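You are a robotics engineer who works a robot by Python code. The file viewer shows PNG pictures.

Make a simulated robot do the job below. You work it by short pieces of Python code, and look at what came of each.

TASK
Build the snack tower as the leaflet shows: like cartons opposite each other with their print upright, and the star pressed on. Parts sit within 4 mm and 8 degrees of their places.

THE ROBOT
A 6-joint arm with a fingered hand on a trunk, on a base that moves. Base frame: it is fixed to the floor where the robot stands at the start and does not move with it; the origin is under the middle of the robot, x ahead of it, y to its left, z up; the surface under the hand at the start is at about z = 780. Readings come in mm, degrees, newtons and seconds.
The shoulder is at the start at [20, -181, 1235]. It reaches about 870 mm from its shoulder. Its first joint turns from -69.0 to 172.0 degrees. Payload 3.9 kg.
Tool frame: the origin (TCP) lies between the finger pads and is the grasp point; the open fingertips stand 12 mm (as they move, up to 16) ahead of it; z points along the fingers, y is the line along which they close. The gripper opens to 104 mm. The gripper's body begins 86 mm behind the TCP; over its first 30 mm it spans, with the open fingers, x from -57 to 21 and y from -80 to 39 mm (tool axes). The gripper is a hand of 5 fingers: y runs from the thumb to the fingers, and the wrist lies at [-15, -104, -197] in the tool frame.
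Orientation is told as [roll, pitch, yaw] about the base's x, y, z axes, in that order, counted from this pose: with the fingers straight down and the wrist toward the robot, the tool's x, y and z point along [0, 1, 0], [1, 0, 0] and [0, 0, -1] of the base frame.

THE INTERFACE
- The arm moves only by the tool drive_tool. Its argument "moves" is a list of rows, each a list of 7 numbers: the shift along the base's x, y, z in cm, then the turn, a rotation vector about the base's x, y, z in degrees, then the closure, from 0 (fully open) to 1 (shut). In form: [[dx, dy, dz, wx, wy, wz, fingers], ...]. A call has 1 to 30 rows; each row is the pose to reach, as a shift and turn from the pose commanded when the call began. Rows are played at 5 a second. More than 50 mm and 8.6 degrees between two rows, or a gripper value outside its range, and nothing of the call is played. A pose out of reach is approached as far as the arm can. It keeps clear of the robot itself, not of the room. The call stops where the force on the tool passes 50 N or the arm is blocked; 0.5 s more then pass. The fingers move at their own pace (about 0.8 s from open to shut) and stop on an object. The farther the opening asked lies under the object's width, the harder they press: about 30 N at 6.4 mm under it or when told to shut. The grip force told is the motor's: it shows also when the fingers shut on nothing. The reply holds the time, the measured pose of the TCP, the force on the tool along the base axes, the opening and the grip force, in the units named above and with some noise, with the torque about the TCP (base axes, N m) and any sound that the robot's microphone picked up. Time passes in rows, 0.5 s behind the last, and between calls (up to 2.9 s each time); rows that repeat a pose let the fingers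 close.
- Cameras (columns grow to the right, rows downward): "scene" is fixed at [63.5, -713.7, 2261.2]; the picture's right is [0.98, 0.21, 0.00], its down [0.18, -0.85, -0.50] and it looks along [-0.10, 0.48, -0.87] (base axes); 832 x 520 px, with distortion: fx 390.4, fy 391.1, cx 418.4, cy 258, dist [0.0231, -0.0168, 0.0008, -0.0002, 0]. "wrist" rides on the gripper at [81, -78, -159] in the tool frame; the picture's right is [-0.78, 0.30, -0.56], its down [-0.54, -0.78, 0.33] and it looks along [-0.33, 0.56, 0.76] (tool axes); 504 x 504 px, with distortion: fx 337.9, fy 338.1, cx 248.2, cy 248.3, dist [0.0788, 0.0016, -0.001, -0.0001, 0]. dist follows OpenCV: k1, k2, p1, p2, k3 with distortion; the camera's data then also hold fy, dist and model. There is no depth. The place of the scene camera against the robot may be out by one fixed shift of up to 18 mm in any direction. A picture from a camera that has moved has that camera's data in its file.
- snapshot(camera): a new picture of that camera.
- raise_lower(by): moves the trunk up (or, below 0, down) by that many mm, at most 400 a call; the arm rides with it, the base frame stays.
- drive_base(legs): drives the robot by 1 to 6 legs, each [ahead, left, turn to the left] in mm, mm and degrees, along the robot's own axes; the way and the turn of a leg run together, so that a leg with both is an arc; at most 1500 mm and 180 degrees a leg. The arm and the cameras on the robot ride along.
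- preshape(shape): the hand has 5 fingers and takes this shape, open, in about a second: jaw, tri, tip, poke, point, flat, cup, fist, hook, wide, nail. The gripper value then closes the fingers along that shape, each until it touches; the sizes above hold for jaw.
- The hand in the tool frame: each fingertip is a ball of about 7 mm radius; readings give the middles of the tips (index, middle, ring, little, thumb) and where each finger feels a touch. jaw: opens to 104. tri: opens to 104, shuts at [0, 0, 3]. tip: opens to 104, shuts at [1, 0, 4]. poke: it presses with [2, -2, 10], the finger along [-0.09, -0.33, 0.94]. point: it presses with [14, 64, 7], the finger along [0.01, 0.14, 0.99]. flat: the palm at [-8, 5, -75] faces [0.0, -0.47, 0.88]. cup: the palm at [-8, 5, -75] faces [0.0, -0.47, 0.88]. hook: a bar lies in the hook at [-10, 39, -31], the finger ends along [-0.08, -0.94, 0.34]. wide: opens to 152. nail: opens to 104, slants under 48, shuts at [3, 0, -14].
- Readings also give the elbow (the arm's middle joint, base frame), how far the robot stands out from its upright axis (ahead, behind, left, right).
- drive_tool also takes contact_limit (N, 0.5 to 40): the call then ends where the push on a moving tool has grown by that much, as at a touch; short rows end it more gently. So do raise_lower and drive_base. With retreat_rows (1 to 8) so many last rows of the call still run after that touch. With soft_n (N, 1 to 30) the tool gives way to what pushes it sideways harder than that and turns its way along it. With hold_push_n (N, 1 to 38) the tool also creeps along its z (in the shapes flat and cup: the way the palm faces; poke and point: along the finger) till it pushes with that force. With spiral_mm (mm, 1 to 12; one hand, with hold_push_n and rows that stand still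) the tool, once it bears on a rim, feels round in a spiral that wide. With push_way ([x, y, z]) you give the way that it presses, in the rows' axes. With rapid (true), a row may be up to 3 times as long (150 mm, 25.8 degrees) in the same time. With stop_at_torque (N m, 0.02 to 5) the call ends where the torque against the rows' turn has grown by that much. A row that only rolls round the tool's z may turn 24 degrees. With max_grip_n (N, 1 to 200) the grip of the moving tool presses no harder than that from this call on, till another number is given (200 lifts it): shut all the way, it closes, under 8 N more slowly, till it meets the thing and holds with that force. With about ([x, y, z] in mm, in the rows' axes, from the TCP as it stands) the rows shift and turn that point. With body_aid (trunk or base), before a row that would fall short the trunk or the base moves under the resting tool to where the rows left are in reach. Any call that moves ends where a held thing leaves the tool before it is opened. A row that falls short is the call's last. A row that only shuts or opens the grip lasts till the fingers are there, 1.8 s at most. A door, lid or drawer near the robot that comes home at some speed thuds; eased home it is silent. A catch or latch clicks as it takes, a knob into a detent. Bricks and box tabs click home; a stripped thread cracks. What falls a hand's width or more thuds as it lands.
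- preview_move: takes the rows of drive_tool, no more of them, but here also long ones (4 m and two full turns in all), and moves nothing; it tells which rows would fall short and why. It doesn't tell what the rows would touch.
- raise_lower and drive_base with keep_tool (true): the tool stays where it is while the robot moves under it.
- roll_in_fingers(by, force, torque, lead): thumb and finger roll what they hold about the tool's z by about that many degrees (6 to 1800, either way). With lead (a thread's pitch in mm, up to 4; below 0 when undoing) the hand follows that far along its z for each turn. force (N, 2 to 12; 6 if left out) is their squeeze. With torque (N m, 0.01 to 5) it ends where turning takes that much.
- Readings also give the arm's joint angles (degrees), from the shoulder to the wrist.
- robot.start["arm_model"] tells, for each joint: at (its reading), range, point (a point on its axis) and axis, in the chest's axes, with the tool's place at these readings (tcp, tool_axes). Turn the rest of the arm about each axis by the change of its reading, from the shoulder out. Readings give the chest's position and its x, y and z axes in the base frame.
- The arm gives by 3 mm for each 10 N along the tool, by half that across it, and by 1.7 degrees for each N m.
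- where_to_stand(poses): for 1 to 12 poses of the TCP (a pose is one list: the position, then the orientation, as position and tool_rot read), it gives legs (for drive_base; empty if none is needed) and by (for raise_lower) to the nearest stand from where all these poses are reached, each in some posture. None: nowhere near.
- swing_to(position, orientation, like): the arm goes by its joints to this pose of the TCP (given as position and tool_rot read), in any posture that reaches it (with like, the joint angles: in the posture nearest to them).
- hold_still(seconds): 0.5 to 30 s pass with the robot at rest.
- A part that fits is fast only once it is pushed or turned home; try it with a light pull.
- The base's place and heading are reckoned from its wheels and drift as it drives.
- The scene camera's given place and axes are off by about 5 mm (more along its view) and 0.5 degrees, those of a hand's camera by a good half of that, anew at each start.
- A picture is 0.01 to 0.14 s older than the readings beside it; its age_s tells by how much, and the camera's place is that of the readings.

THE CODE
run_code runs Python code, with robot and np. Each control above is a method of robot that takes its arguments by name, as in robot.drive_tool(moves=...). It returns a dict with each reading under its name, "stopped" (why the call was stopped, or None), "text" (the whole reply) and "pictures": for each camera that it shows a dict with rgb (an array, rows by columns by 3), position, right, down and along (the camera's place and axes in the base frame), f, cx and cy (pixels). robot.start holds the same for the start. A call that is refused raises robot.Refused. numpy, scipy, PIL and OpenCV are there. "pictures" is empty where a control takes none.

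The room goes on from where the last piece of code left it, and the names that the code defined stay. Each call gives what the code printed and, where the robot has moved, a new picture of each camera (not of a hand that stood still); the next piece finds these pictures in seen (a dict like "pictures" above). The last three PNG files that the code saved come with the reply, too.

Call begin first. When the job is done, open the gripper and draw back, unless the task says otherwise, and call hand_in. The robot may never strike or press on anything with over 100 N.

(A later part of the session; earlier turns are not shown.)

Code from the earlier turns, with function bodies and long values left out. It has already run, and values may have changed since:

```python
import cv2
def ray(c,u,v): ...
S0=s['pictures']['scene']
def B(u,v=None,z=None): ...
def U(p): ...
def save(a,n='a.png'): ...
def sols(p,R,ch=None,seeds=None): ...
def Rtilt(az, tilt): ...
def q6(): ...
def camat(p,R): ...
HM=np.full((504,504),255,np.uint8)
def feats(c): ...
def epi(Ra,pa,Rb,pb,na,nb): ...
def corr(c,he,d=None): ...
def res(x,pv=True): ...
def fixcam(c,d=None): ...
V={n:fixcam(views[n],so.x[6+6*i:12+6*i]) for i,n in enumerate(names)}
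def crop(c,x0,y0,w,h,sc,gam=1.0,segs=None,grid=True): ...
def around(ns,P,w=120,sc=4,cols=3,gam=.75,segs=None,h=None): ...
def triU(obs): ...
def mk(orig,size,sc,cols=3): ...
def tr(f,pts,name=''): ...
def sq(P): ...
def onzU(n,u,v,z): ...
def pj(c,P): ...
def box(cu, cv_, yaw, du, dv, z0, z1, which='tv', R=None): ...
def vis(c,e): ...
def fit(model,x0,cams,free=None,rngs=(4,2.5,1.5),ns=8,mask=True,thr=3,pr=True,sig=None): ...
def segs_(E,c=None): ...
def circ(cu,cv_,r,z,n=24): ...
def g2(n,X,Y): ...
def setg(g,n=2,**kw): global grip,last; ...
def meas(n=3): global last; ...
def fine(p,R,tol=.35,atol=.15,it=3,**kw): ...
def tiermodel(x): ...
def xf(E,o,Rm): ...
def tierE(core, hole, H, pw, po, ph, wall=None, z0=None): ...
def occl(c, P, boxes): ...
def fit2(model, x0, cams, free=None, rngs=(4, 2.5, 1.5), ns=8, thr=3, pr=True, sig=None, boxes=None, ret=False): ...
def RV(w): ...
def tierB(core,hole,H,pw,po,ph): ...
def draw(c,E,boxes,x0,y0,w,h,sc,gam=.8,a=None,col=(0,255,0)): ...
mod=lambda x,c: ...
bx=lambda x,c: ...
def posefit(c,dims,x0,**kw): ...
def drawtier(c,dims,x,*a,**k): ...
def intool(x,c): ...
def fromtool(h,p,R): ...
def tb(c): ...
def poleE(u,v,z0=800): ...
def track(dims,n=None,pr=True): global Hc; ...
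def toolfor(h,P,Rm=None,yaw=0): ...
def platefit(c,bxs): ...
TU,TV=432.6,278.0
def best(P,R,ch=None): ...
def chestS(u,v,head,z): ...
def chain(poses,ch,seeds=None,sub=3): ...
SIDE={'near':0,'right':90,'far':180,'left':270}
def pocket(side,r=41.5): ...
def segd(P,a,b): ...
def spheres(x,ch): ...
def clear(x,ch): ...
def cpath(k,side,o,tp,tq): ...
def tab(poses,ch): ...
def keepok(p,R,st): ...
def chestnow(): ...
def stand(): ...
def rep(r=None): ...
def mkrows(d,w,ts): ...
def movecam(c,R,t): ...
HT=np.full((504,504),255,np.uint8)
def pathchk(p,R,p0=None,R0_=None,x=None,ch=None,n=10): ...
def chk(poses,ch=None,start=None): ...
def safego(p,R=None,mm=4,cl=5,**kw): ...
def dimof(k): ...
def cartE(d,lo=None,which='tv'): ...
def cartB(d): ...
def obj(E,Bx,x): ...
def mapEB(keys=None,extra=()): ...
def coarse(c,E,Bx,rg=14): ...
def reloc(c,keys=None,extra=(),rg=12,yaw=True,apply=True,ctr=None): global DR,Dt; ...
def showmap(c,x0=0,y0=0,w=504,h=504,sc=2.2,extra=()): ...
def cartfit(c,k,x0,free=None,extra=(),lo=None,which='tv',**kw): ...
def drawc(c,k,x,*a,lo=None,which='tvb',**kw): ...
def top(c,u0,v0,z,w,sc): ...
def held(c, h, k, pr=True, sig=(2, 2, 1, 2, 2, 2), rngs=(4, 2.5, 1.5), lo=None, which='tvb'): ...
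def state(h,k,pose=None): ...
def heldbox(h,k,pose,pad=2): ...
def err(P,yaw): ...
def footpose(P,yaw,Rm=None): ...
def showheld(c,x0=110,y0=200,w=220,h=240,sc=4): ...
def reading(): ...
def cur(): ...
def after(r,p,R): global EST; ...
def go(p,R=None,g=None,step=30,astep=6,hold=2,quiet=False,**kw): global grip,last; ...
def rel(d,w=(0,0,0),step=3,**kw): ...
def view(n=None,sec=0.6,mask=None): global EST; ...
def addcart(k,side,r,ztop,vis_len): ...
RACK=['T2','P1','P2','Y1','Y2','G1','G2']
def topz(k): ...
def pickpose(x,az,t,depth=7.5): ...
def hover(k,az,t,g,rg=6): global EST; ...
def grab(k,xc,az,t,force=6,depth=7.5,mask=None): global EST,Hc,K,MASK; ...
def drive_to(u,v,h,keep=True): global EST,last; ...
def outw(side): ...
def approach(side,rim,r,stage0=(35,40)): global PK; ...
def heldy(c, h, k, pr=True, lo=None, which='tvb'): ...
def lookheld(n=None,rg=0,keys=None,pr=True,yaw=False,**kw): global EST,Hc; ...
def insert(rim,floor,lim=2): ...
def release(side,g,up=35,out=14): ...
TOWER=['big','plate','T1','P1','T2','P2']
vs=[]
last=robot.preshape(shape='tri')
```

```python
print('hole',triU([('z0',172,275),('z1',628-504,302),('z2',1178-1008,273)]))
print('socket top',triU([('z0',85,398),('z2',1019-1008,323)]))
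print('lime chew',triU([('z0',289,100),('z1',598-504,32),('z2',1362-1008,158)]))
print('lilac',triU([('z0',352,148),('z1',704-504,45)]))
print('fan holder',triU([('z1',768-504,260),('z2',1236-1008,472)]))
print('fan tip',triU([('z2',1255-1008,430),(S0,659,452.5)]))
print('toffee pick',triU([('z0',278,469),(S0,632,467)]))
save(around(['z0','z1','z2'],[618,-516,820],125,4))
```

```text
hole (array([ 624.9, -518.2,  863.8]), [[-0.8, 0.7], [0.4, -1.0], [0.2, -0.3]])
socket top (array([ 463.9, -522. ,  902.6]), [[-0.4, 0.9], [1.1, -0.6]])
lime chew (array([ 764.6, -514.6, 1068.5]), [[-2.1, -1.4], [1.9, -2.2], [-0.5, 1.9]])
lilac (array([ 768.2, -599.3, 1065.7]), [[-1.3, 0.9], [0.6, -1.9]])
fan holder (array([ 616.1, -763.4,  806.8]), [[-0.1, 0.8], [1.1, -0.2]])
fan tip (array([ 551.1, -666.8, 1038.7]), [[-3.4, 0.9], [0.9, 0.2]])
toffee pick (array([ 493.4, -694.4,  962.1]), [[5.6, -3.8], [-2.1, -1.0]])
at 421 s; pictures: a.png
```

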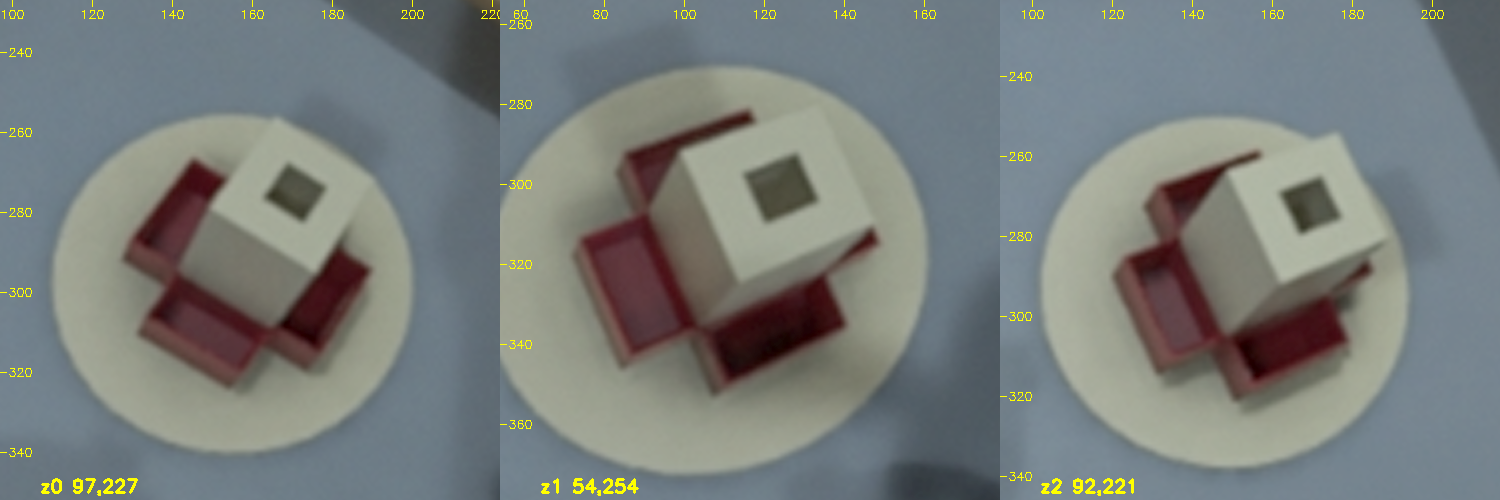

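```python
fz=mk({'z0':(97,227),'z1':(54,254),'z2':(92,221)},500,4)
top_=[tr(fz,x,'top') for x in ([(277,117),(818,106),(1339,132)],[(209,203),(679,150),(1229,168)],[(316,272),(741,282),(1281,283)],[(375,178),(875,225),(1386,237)])]
print(sq(top_))
tr(fz,[(149,316),(582,240),(1125,260)],'rim');tr(fz,[(240,372),(629,355),(1172,361)],'rim')
def onu(c,x,y,u):
    o=U(c['position']);d=U(ray(c,x,y));return o+d*(u-o[0])/d[0]
print('fan tip',onu(V['z2'],245,432,616),onu(S0,659,452.5,625),'fan top',onu(S0,693,500,625))
cq,sd_,yw=sq(top_)
def smallE(core,hole,H,pw,po,ph,dr,dt): 
    return [e for e in tierE(core,hole,H-dt,pw,po,ph)]+circ(0,0,dr,-H+dt,24)
def smallB(core,hole,H,pw,po,ph,dr,dt): return tierB(core,hole,H-dt,pw,po,ph)
mod=lambda x,c:xf(smallE(*x[4:]),x[:3],RV([0,0,x[3]]));bx=lambda x,c:[(x[:3],RV([0,0,x[3]]),*b) for b in smallB(*x[4:])]
xs=fit2(mod,[*cq,yw,38,14.8,84,37,37.5,22,66,3],['z0','z1','z2'],boxes=bx,free=range(11),ns=6)
save(np.hstack([draw(V[n],mod(xs,0),bx(xs,0),*o,125,125,4) for n,o in {'z0':(97,227),'z1':(54,254),'z2':(92,221)}.items()]))
for t in (0,10):
    R=Rtilt(90+xs[3],t);o=sols(B(xs[0],xs[1],853),R,seeds=[q6()]);print(t,o[0][0],o[0][1],o[0][2])
```

```text
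top [ 621.6 -510.3  919.2] max err 11.4
top [ 629.1 -496.3  834.4] max err 20.3
top [ 623.3 -526.7  805.9] max err 12.6
top [ 613.9 -534.   909.4] max err 17.0
(array([ 622. , -516.8,  867.2]), array([25. , 15.9, 31. , 11.9]), np.float64(-24.03852063039414))
rim [ 632.4 -488.7  697.5] max err 21.1
rim [ 630.8 -519.8  642.3] max err 10.9
fan tip [ 616.  -712.3  894.6] [ 625.  -661.8  900.4] fan top [ 625.  -784.6  994.6]
[624.8, -517.38, 864.21, -22.75, 33.39, 16.44, 87.41, 33.37, 35.13, 21.56, 64.62, 3.0] n 648 med 0.3 sd [0.07, 0.05, 0.43, 0.19, 0.23, 0.3, 0.45, 0.22, 0.12, 0.54, 0.05]
0 32.54136982322379 [ 28.1   9.5  60.9 -12.4 -57.9  36.2] [[  12.8 -382.8 1335.9]
 [  27.1 -451.  1335.8]
 [ 214.4 -467.4 1061.8]
 [ 310.7 -459.5 1030.9]
 [ 522.7 -490.8 1050.2]
 [ 553.2 -503.6 1006.3]]
10 36.079207998644364 [ 24.7  13.1  65.9  -0.5 -54.7  36.5] [[  12.8 -382.8 1335.9]
 [  27.1 -451.  1335.8]
 [ 200.6 -490.7 1055.2]
 [ 298.2 -485.7 1027.7]
 [ 509.6 -522.2 1044.6]
 [ 542.9 -527.9 1001.4]]
at 421 s; pictures: a.png
```

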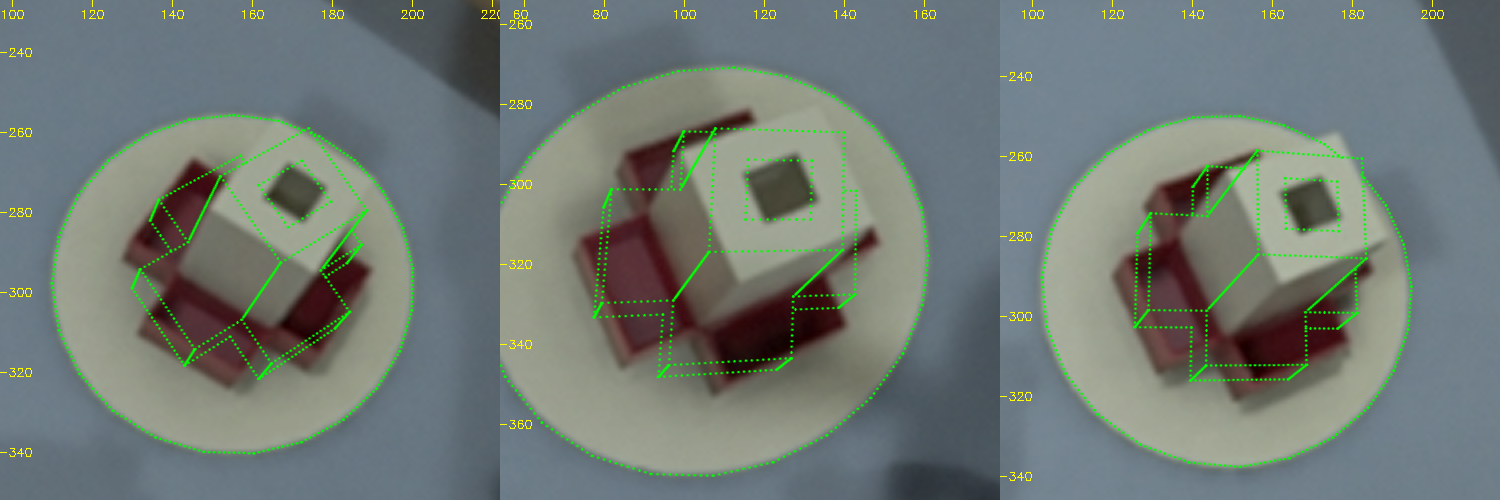

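```python
for pts in ([(277,117),(209,203),(316,272),(375,178)],[(818,106),(679,150),(741,282),(875,225)],[(1339,132),(1229,168),(1281,283),(1386,237)]):
    cq,sd_,yw=sq([onzU(*fz(*x),864) for x in pts]);print(cq,sd_,yw)
xs=fit2(mod,[624.8,-517.4,864,yw,37,14.8,85,36.5,36.5,22,64.6,3],['z0','z1','z2'],boxes=bx,free=range(11),ns=6)
save(np.hstack([draw(V[n],mod(xs,0),bx(xs,0),*o,125,125,4) for n,o in {'z0':(97,227),'z1':(54,254),'z2':(92,221)}.items()]))
for t in (0,10):
    R=Rtilt(90+xs[3],t);o=sols(B(xs[0],xs[1],853),R,seeds=[q6()]);print(t,o[0][0],o[0][1],o[0][2])
```

```text
[ 625.5 -517.3  864. ] [37.4 37.2 39.2 38.4] 0.9744732542117025
[ 624.6 -517.8  864. ] [37.6 37.4 38.9 37.1] 1.0240530975764035
[ 624.5 -517.1  864. ] [37.4 37.8 38.8 37.1] 0.7351425047769279
[624.79, -517.42, 864.81, 1.86, 38.55, 14.53, 88.4, 36.96, 37.96, 23.55, 64.64, 3.0] n 922 med 0.28 sd [0.06, 0.04, 0.25, 0.11, 0.13, 0.15, 0.28, 0.13, 0.08, 0.32, 0.04]
0 37.7090419313877 [ 26.9  14.7  64.9  10.3 -55.5   4.6] [[  12.8 -382.8 1335.9]
 [  27.1 -451.  1335.8]
 [ 211.7 -497.7 1063.5]
 [ 310.1 -494.7 1038.5]
 [ 520.9 -535.8 1050.2]
 [ 553.9 -534.7 1006.3]]
10 41.80848843973564 [ 26.9  18.8  64.3  25.  -55.    2.8] [[  12.8 -382.8 1335.9]
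 [  27.1 -451.  1335.8]
 [ 213.7 -520.5 1069.7]
 [ 312.1 -522.5 1045.1]
 [ 522.  -569.8 1044.6]
 [ 554.8 -561.1 1001.4]]
at 421 s; pictures: a.png
```

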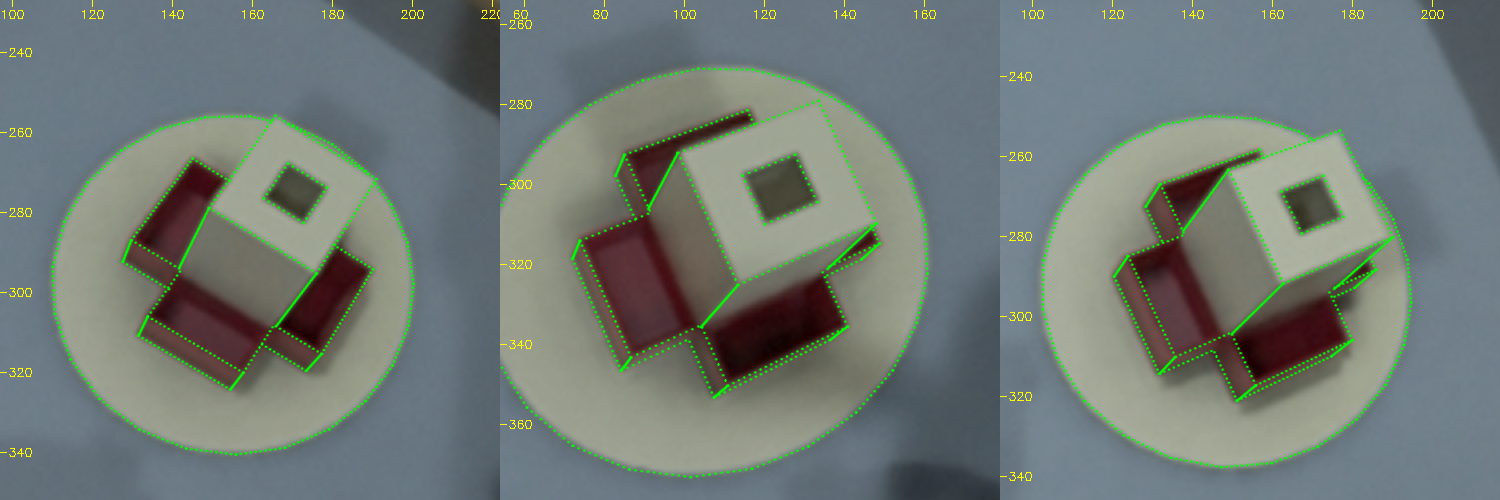

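```python
SM=np.array([38.55,14.7,88.0,37.3,38.1,23.6,64.64,2.6])
def smallfit(c,x0,**kw):
    E0=smallE(*SM);B0=smallB(*SM)
    return fit2(lambda x,c:xf(E0,x[:3],RV(x[3:6])),x0,c if isinstance(c,list) else [c],boxes=lambda x,c:[(x[:3],RV(x[3:6]),*b) for b in B0],ns=8,**kw)
def drawsmall(c,x,*a,**k): return draw(c,xf(smallE(*SM),x[:3],RV(x[3:6])),[(x[:3],RV(x[3:6]),*b) for b in smallB(*SM)],*a,**k)
Rg=Rtilt(91.9,6)
safego(B(600,-520,1000),Rg,g=.3,quiet=True)
safego(B(625,-517.4,910),Rg,step=15,quiet=True)
c=view('z3',mask=HT);x=smallfit(c,[*xs[:3],0,0,xs[3]],free=[0,1,2,5]);EST=c['tcp'];print(U(EST[0]))
save(drawsmall(c,x,80,200,260,260,3.5))
```

```text
[624.53, -518.35, 866.3, 0.0, 0.0, 1.75] n 300 med 0.2 sd [0.05, 0.04, 0.15, 0.12]
[ 625.7 -516.4  911.2]
at 426 s; pictures: scene, wrist, a.png
```

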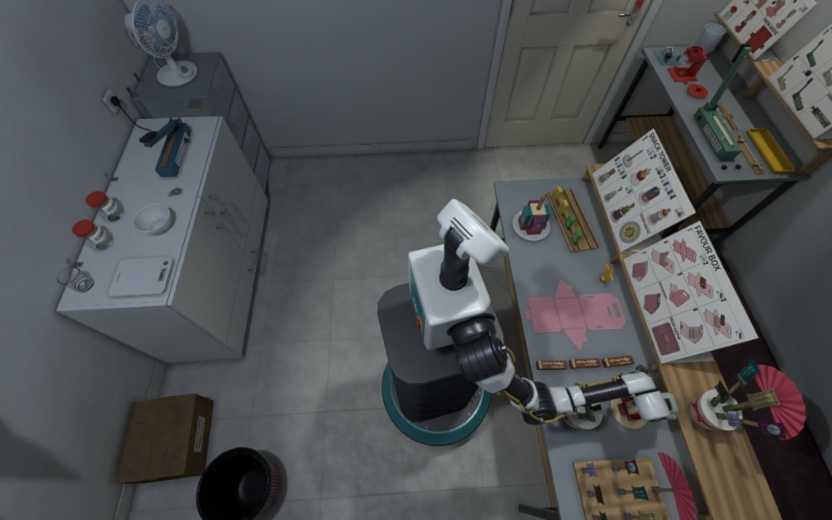

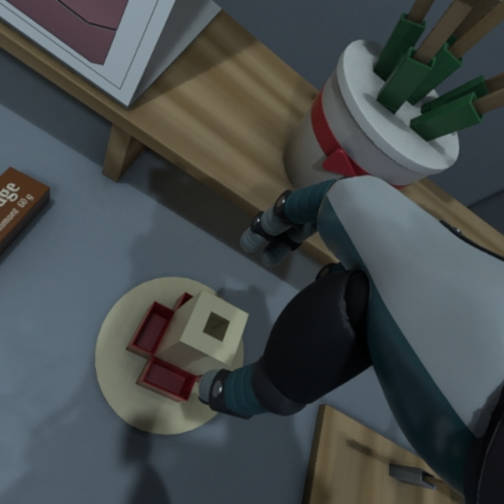

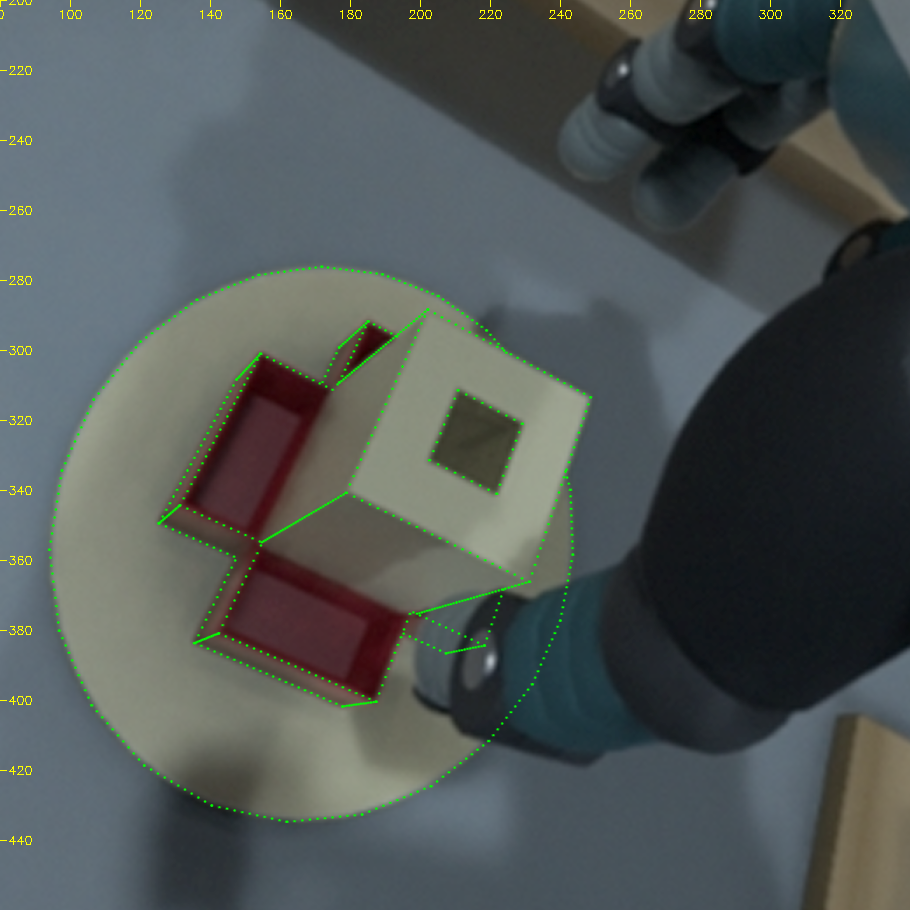

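```python
Rg=Rtilt(90+x[5],6)
pg=B(x[0],x[1],x[2]-13.5)-Rg@np.array([0,-2,3.5])
r=safego(pg,Rg,step=6,contact_limit=2.5);assert not r['stopped']
c0=view('z4',mask=HT);x0=smallfit(c0,x,free=[0,1,2,5]);EST=c0['tcp'];print('in tool',intool(x0,c0)[0])
setg(1.0,7,max_grip_n=12);rep()
r=rel([0,0,25],step=4,contact_limit=4)
HG3=np.full((504,504),255,np.uint8)
cv2.fillPoly(HG3,[np.array([[232,268],[240,235],[258,215],[285,192],[340,168],[385,170],[504,232],[504,504],[440,504],[365,375],[300,415],[265,405],[222,385],[208,355],[220,333],[260,335],[272,305],[290,285],[285,278],[260,272]])],0)
Hc=intool(x0,c0);c=view('z5',mask=HG3);x=smallfit(c,fromtool(Hc,*c['tcp']));Hc=intool(x,c);print(Hc[0],last['mean force'])
save(drawsmall(c,x,80,200,260,260,3.5))
```

```text
t 428.8 U [ 625.2 -518.5  853.9] rpyT [5.9 0.  2. ] F [-0.  -0.4 -0.3] gap 71.6 grip 0.0 J [27, 17, 66, 19, -56, 4] stop None
[623.71, -518.48, 865.2, 0.0, 0.0, 1.85] n 271 med 0.22 sd [0.05, 0.03, 0.12, 0.09]
in tool [  0.8  -1.3 -11.1]
t 432.4 U [ 625.2 -518.4  853.7] rpyT [5.8 0.  2. ] F [0.2 0.2 0. ] gap 34.0 grip 11.5 J [27, 17, 66, 19, -56, 4] stop None
    touch: [[8.4, 16.9, 3.4], [-7.1, 16.2, 4.2], -, -, [-0.1, -20.6, 1.9]]
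t 434.4 U [ 625.1 -518.6  880.2] rpyT [5.9 0.  1.9] F [ 0.1 -0.  -0.3] gap 34.0 grip 12.2 J [26, 18, 71, 19, -61, 5] stop None
    touch: [[9.1, 16.6, 3.8], [-8.7, 17.0, 4.2], -, -, [0.4, -21.0, 1.7]]
[623.24, -518.66, 892.98, -0.05, -0.1, 1.45] n 310 med 0.26 sd [0.09, 0.07, 0.13, 0.05, 0.06, 0.09]
[  1.2  -1.8 -11.5] [-0.06, 0.22, -0.25]
at 435 s; pictures: scene, wrist, a.png
```

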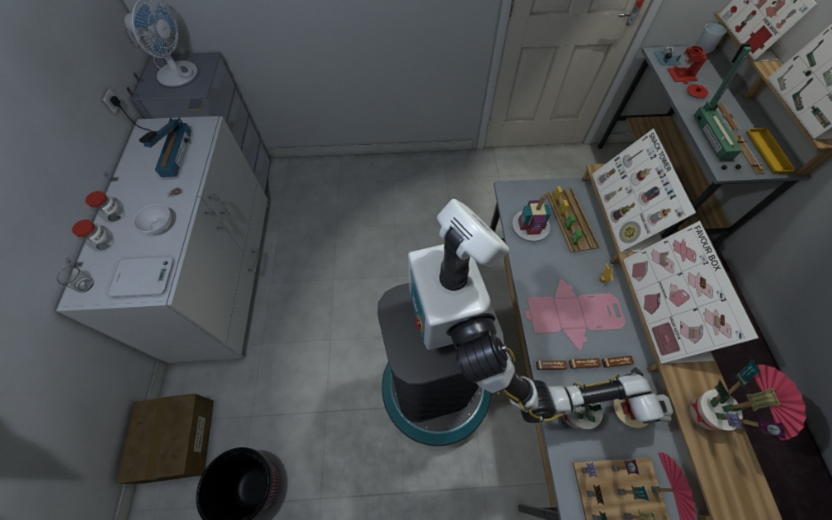

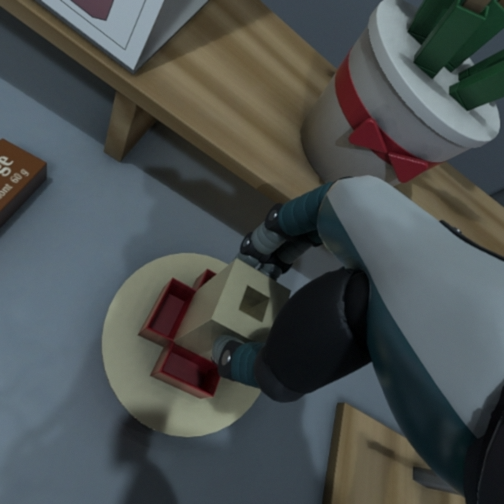

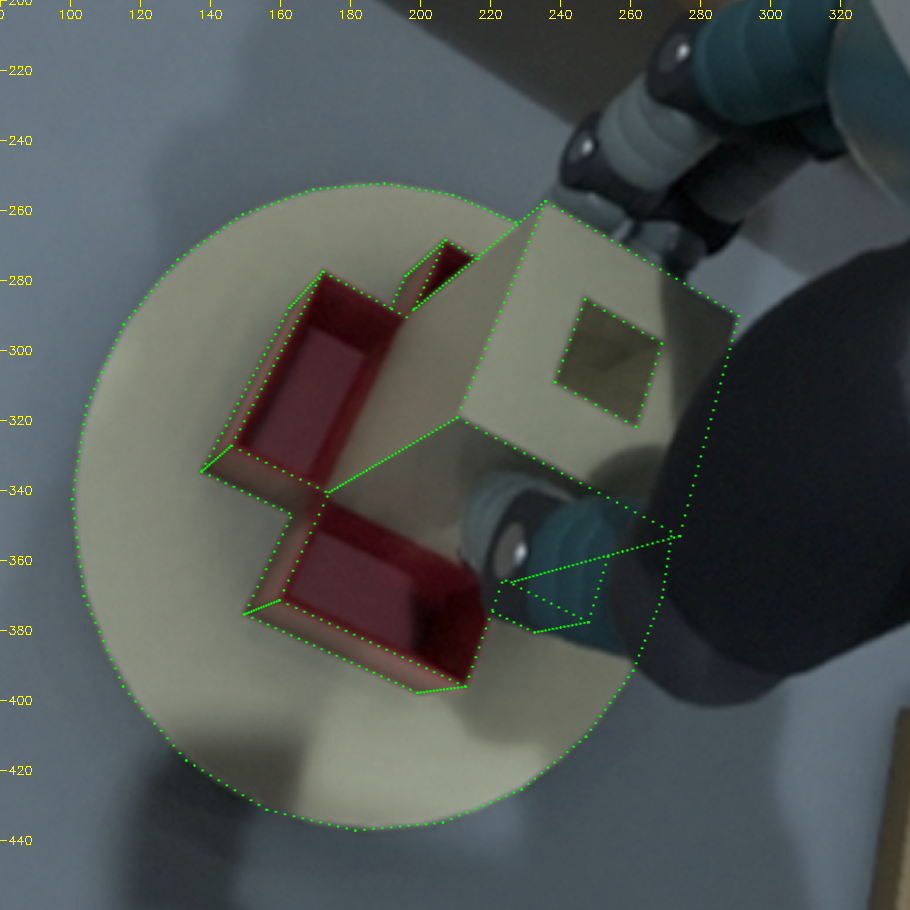

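```python
Rp=Rtilt(92,6)
safego(B(610,-510,1050),Rp,step=20,quiet=True)
safego(B(530,-510,1125),Rp,step=20)
drive_to(-45,200,3,keep=False)
p,R=cur();safego(B(450,U(p)[1]-130,1125),Rtilt(90.5,6),quiet=True)
drive_to(-55,610,2,keep=False)
c=view('y0',mask=HG3);x=smallfit(c,fromtool(Hc,*c['tcp']));Hc=intool(x,c);print(Hc[0])
def smallocc(x): 
    o=np.array(x[:3]);Rm=RV(x[3:6]);bs=[(o,Rm,np.array(b[0])-2,np.array(b[1])+2) for b in smallB(*SM)]
    return bs+[(o,Rm@RV([0,0,a]),(-66.5,-18,-SM[2]-1),(66.5,18,-SM[2]+4)) for a in range(0,180,30)]
save(showmap(c,extra=smallocc(x)))
```

```text
t 439.3 U [ 531.2 -510.1 1126.1] rpyT [5.8 0.  2. ] F [-0.4  0.  -0.4] gap 33.5 grip 12.2 J [26, 32, 118, 31, -103, 26] stop None
    touch: [[8.6, 18.2, 4.2], [-8.3, 16.5, 4.3], -, -, [0.0, -20.9, 2.6]]
t 442.6 U [ 467.2 -111.2 1126.6] rpyT [ 5.8 -0.1 -6.3] F [-0.6  0.3  0.1] gap 33.5 grip 12.0 J [27, 32, 118, 31, -103, 26] stop None
    touch: [[10.6, 17.4, 4.6], [-9.1, 18.2, 4.0], -, -, [-0.6, -21.0, 3.0]]
stand [-42.8 198.5   3.8]
t 447.5 U [ 426.8  139.9 1124.9] rpyT [ 6.2  0.  -1.3] F [-0.4  0.5 -0.4] gap 30.8 grip 11.7 J [5, 79, 108, 72, -62, 25] stop None
    touch: [[7.9, 17.4, 4.6], [-10.0, 18.1, 4.3], -, -, [-1.0, -20.5, 2.8]]
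stand [-51.2 600.2   1.9]
[423.84, 138.2, 1135.75, -0.54, 0.59, -1.05] n 300 med 0.3 sd [0.09, 0.1, 0.14, 0.07, 0.06, 0.1]
[  0.1  -1.3 -10.7]
at 448 s; pictures: scene, wrist, a.png
```

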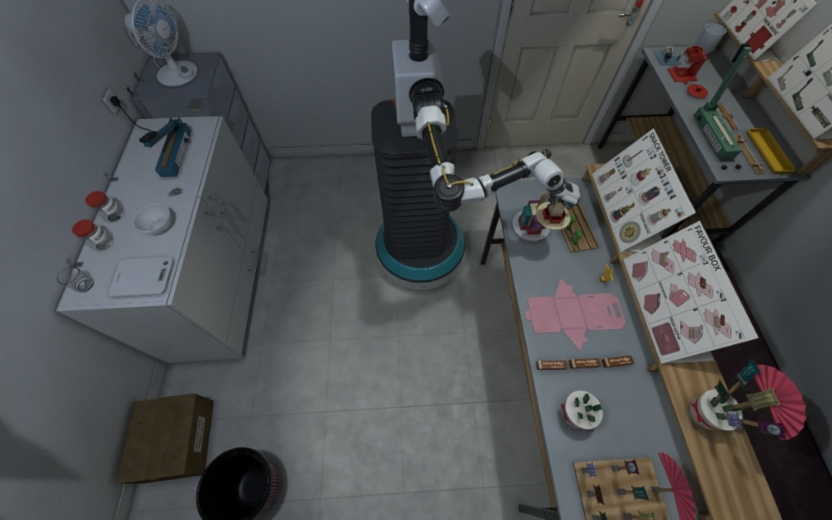

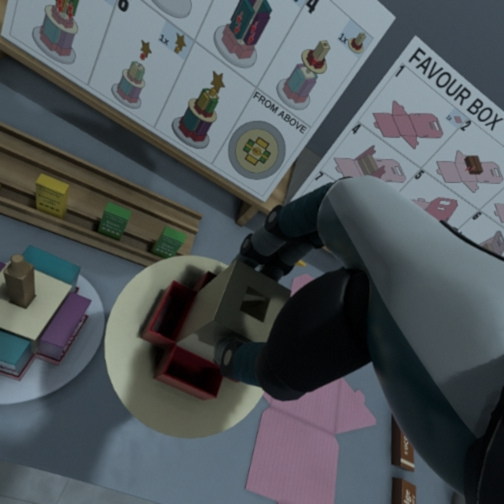

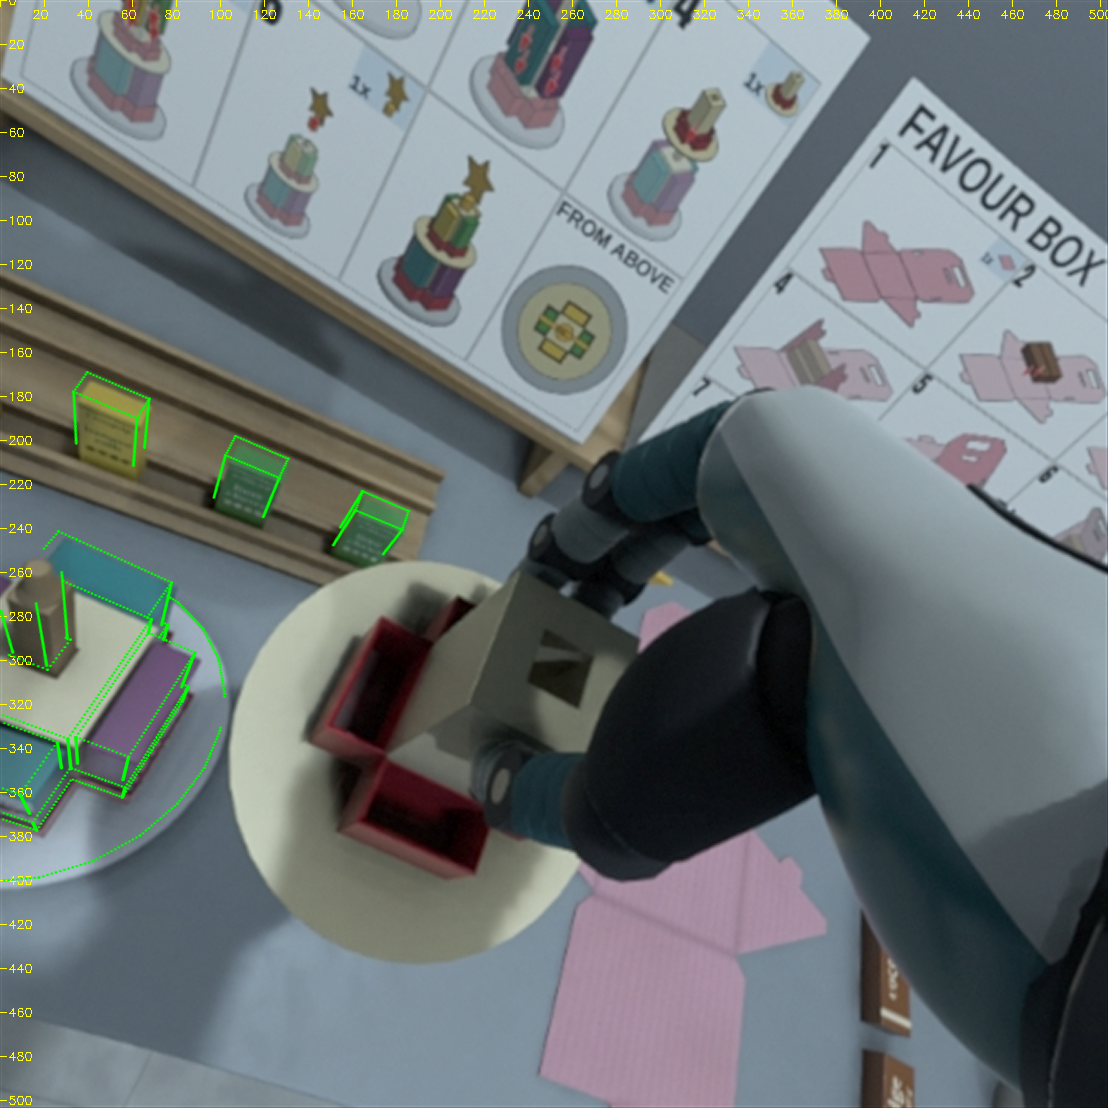

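```python
def tracksmall(n=None,rg=0,keys=None,yaw=False):
    global Hc,EST
    c=view(n,mask=HG3);x=smallfit(c,fromtool(Hc,*c['tcp']),pr=False,rngs=(3,2,1.5));Hc=intool(x,c)
    reloc(c,keys or TOWER,extra=smallocc(x),rg=rg,yaw=yaw,ctr=[TU,TV,850]);EST=c['tcp'];x=fromtool(Hc,*EST)
    bot=x[:3]+RV(x[3:6])@[0,0,-SM[2]];print('top',np.round(x,2).tolist(),'bottom',bot,'in tool',Hc[0],'gap',last['finger_gap'])
    return c,x,bot
c,x,bot=tracksmall(rg=8,keys=TOWER+RACK,yaw=True)
safego(*toolfor(Hc,[TU,TV-80,1120],yaw=.3),step=15,quiet=True)
c,x,bot=tracksmall('y1',keys=TOWER+['pole'],yaw=True)
pf=fit2(lambda x,c:poleE(x[0],x[1],920),[432.6,277.9],[c],boxes=lambda _,c:smallocc(x),ns=12,rngs=(2,1.5))
a=showmap(c,0,200,260,280,3,extra=smallocc(x))
safego(*toolfor(Hc,[TU,TV,1113],yaw=.3),step=10,quiet=True)
c,x,bot=tracksmall('y2')
save(np.hstack([a,showmap(c,60,224,260,280,3,extra=smallocc(x))]))
```

```text
[-1.92, -4.71, -2.2, 0.66] n 400 med 0.29 sd [0.08, 0.06, 0.26, 0.03]
top [424.36, 143.23, 1137.83, -0.49, 0.54, -1.31] bottom [ 423.5  142.5 1049.8] in tool [  0.5  -1.2 -10.7] gap 30.8
[-0.18, -0.41, 3.33, -0.35] n 281 med 0.3 sd [0.06, 0.06, 0.34, 0.1]
top [433.71, 198.99, 1118.65, -0.36, 0.01, 0.56] bottom [ 433.7  198.4 1030.7] in tool [  0.7  -1.2 -10.8] gap 30.8
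[432.65, 278.15] n 87 med 0.27 sd [0.06, 0.07]
[1.91, 0.34, -1.29, 0.0] n 162 med 0.24 sd [0.06, 0.07, 0.65]
top [433.08, 276.24, 1112.58, 2.42, -0.57, -0.3] bottom [ 434.   280.  1024.7] in tool [  0.2  -1.6 -11. ] gap 32.2
at 454 s; pictures: scene, wrist, a.png
```

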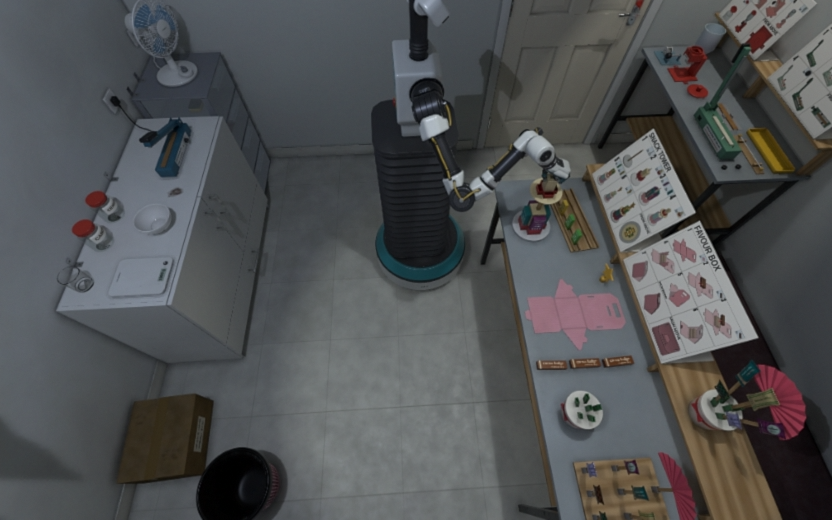

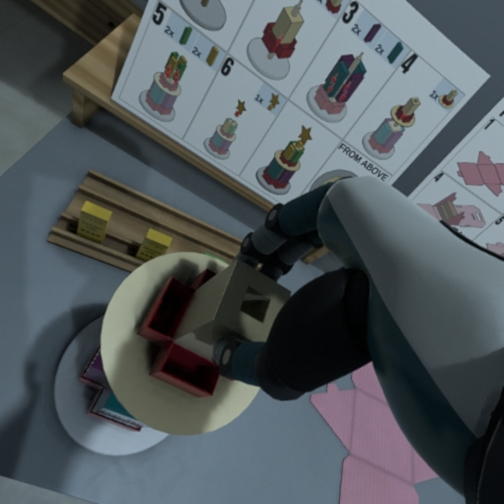

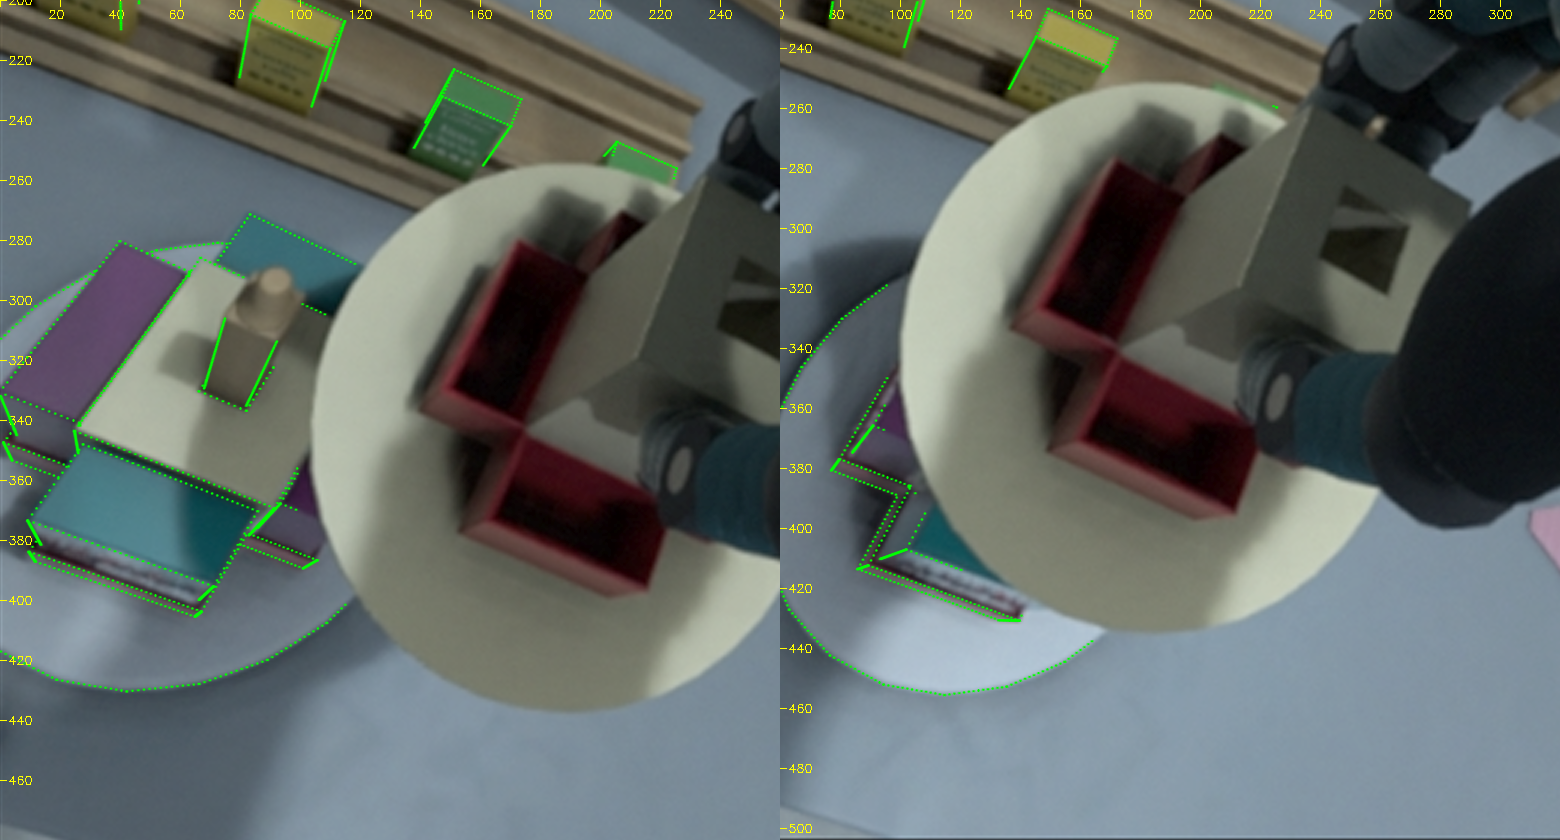

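```python
for i in range(2):
    go(*toolfor(Hc,[TU,TV,1112],yaw=.3),step=2,astep=1,contact_limit=2.5)
    c,x,bot=tracksmall('y2')
    if np.hypot(bot[0]-TU,bot[1]-TV)<.6 and np.abs(x[3:5]).max()<.5:break
save(drawsmall(c,x,80,220,240,240,3.5))
```

```text
t 455.3 U [ 432.8  279.  1101.3] rpyT [4.6 0.3 0.1] F [-0.2 -0.  -0.3] gap 31.2 grip 12.4 J [20, 37, 121, 38, -98, 22] stop None
    touch: [[10.7, 17.4, 3.7], [-9.0, 17.8, 4.1], -, -, [0.0, -20.4, 3.3]]
[-0.17, 0.15, 0.73, 0.0] n 167 med 0.26 sd [0.06, 0.07, 0.61]
top [432.18, 278.95, 1112.37, -0.92, 0.88, 0.33] bottom [ 430.8  277.5 1024.4] in tool [  0.5  -1.2 -10.5] gap 30.6
t 457.0 U [ 432.8  277.4 1100.7] rpyT [ 5.5 -0.7  0.2] F [ 0.2 -0.1 -0.5] gap 30.6 grip 12.1 J [19, 39, 121, 40, -95, 24] stop None
    touch: [[9.5, 17.9, 4.4], [-9.0, 17.7, 4.7], -, -, [-0.9, -19.0, 2.6]]
[-0.7, 0.16, -0.32, 0.0] n 181 med 0.25 sd [0.06, 0.06, 0.47]
top [432.51, 277.56, 1111.31, -0.32, -0.06, -0.7] bottom [ 432.6  277.1 1023.3] in tool [  0.6  -1.3 -10.7] gap 31.2
at 458 s; pictures: scene, wrist, a.png
```

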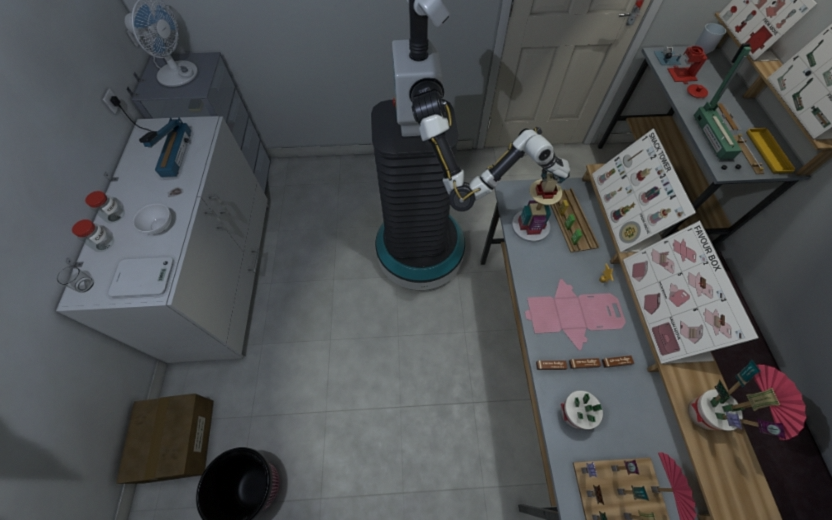

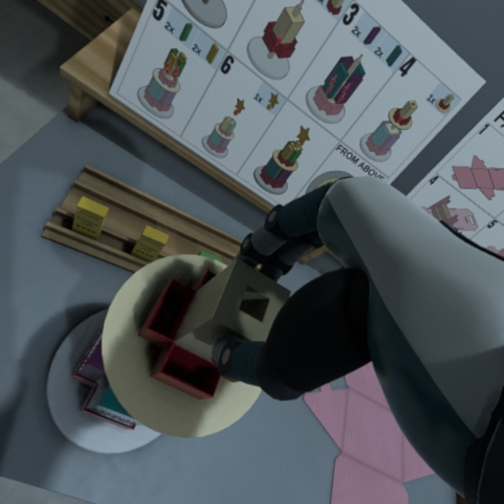

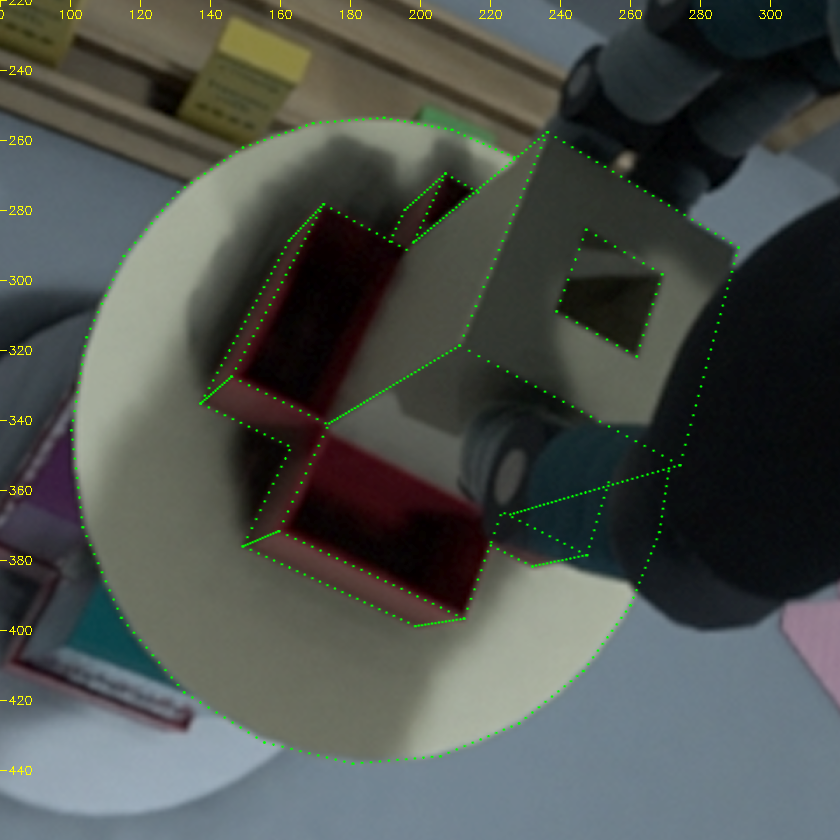

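```python
for d,stp in (([0,.5,-16],2),([0,0,-24],1.5),([0,0,-35],3),([0,0,-27],3)):
    r=rel(d,step=stp,contact_limit=2.5)
    c,x,bot=tracksmall('y3')
    if r['stopped']:break
save(drawsmall(c,x,80,220,240,240,3.5))
```

```text
t 460.0 U [ 434.6  279.  1085.3] rpyT [ 5.5 -0.7  0.2] F [-0.4  0.4 -0.6] gap 31.2 grip 12.7 J [17, 38, 120, 38, -93, 22] stop None
    touch: [[8.7, 17.9, 3.6], [-9.6, 17.2, 3.6], -, -, [-0.3, -19.5, 3.5]]
[0.68, -0.66, -0.25, 0.0] n 176 med 0.25 sd [0.06, 0.07, 0.44]
top [432.94, 278.47, 1095.24, -0.31, -0.07, -0.77] bottom [ 433.   278.  1007.2] in tool [  0.6  -1.3 -10.7] gap 31.2
t 464.4 U [ 433.7  280.7 1062.6] rpyT [ 5.5 -0.9  0.1] F [-0.  -0.5 -0.9] gap 31.2 grip 12.1 J [14, 36, 119, 36, -90, 21] stop None
    touch: [[9.1, 17.4, 4.1], [-9.0, 17.8, 4.3], -, -, [-0.2, -20.4, 2.5]]
[0.12, 0.31, 0.04, 0.0] n 162 med 0.2 sd [0.05, 0.06, 0.4]
top [432.47, 278.51, 1072.89, -0.78, -0.2, -0.07] bottom [432.8 277.3 984.9] in tool [  0.5  -1.4 -10.8] gap 31.2
t 468.0 U [ 433.2  279.2 1025.6] rpyT [ 5.4 -0.6  0.2] F [ 0.2 -0.5 -0.3] gap 31.2 grip 12.3 J [11, 34, 117, 33, -85, 18] stop None
    touch: [[8.3, 18.6, 3.9], [-8.5, 17.8, 4.0], -, -, [0.0, -19.2, 2.9]]
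[-1.46, 1.54, -0.21, 0.0] n 153 med 0.21 sd [0.05, 0.06, 0.4]
top [433.25, 278.0, 1036.88, -0.92, -0.02, 0.04] bottom [433.3 276.6 948.9] in tool [  0.5  -1.3 -10.8] gap 31.2
t 470.9 U [ 434.5  277.9 1005.7] rpyT [ 5.4 -0.6  0.2] F [ 0.  -2.5 -1.1] gap 31.2 grip 12.2 J [10, 32, 115, 31, -83, 17] stop stopped in row 9: the force on the tool changed by as much as was asked; the commanded pose now lies on the row's line, as far along as the tool got
    touch: [[8.6, 17.4, 3.8], [-9.0, 18.2, 4.0], -, -, [-0.6, -19.6, 3.4]]
[1.14, -1.26, -0.18, 0.0] n 144 med 0.24 sd [0.05, 0.06, 0.37]
top [433.02, 277.91, 1016.48, -0.85, 0.11, 0.1] bottom [432.8 276.6 928.5] in tool [ -0.1  -1.2 -10.5] gap 31.2
at 471 s; pictures: scene, wrist, a.png
```

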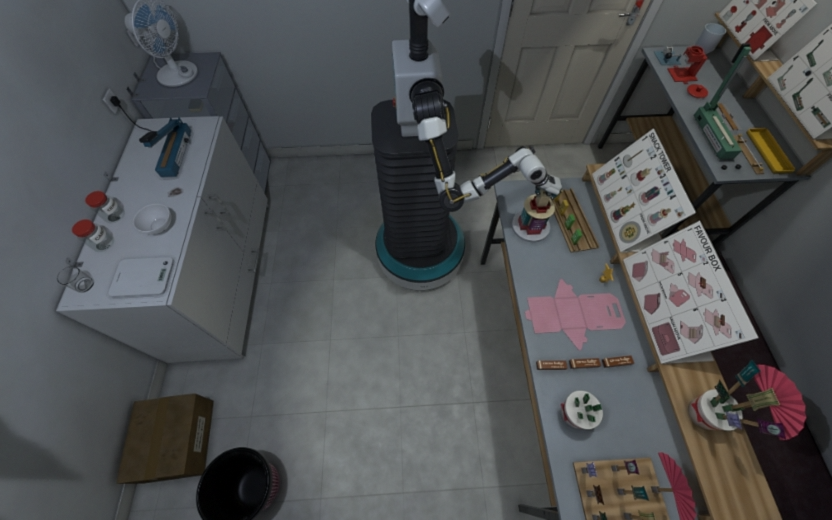

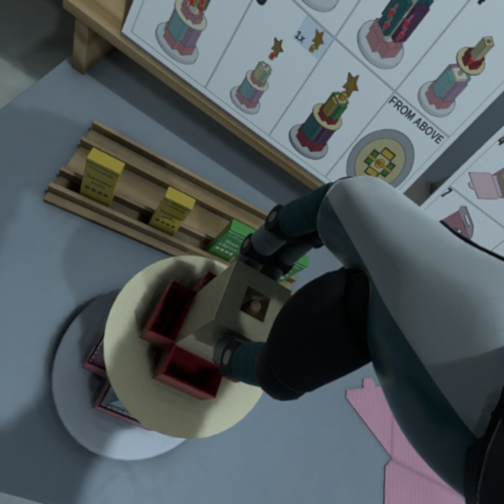

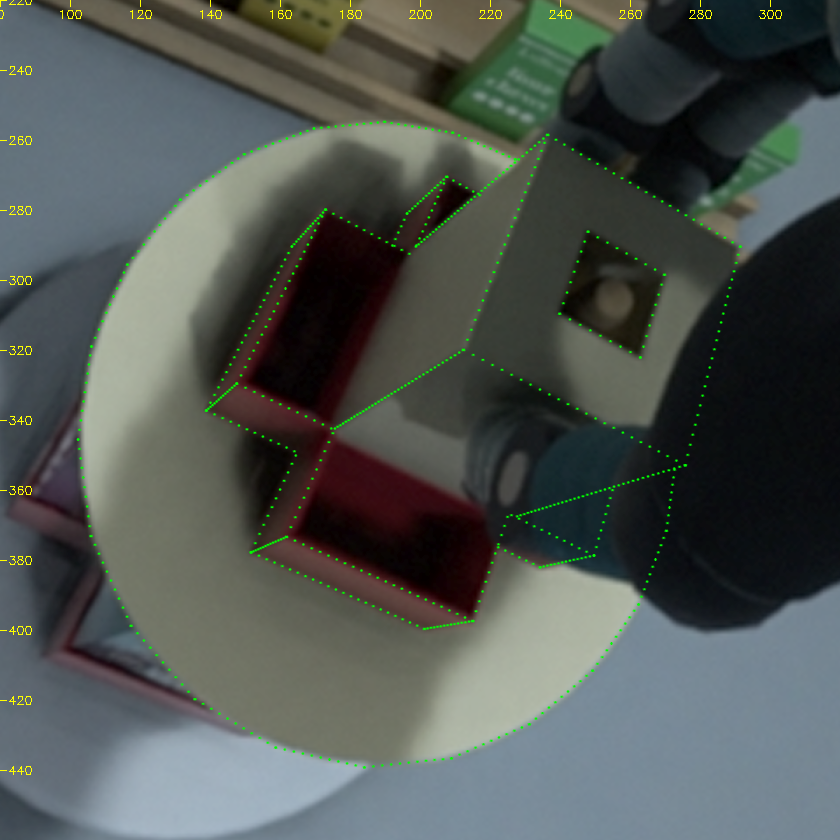

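```python
print(U(last['mean force']))
r=rel([0,-.6,0],[.8,0,0],contact_limit=4)
r=rel([0,0,-10],step=1.5,contact_limit=3)
if not r['stopped']: r=rel([0,0,-10],step=.8,contact_limit=2.5)
c,x,bot=tracksmall('y4');print(U(last['mean force']))
save(drawsmall(c,x,80,220,240,240,3.5))
```

```text
[ 0.4 -3.2 -1.5]
t 472.2 U [ 433.9  278.8 1007.2] rpyT [ 6.2 -0.8  0.3] F [ 0.5 -2.  -0.4] gap 31.2 grip 12.4 J [9, 33, 115, 33, -82, 18] stop None
    touch: [[8.0, 17.7, 4.7], [-8.9, 18.4, 4.4], -, -, [0.1, -19.8, 2.7]]
t 474.2 U [434.8 278.6 996.1] rpyT [ 6.3 -0.7  0.3] F [ 0.1 -1.1 -0.2] gap 31.2 grip 12.1 J [9, 32, 114, 32, -81, 17] stop None
    touch: [[9.3, 18.9, 3.4], [-9.6, 17.3, 2.9], -, -, [1.1, -20.4, 3.1]]
t 476.8 U [433.6 279.1 991.2] rpyT [ 6.3 -0.7  0.3] F [-0.2 -1.6 -0.9] gap 31.2 grip 12.1 J [8, 32, 114, 32, -80, 16] stop stopped in row 10: the force on the tool changed by as much as was asked; the commanded pose now lies on the row's line, as far along as the tool got
    touch: [[7.7, 17.9, 4.1], [-9.0, 17.6, 3.9], -, -, [-1.1, -20.2, 3.2]]
[-0.52, 0.66, 0.42, 0.0] n 131 med 0.26 sd [0.05, 0.06, 0.41]
top [432.94, 277.34, 1002.49, 0.27, 0.04, 0.15] bottom [432.9 277.8 914.5] in tool [  0.2  -1.3 -10.7] gap 31.2
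[ 0.  -0.6 -0.7]
at 477 s; pictures: scene, wrist, a.png
```

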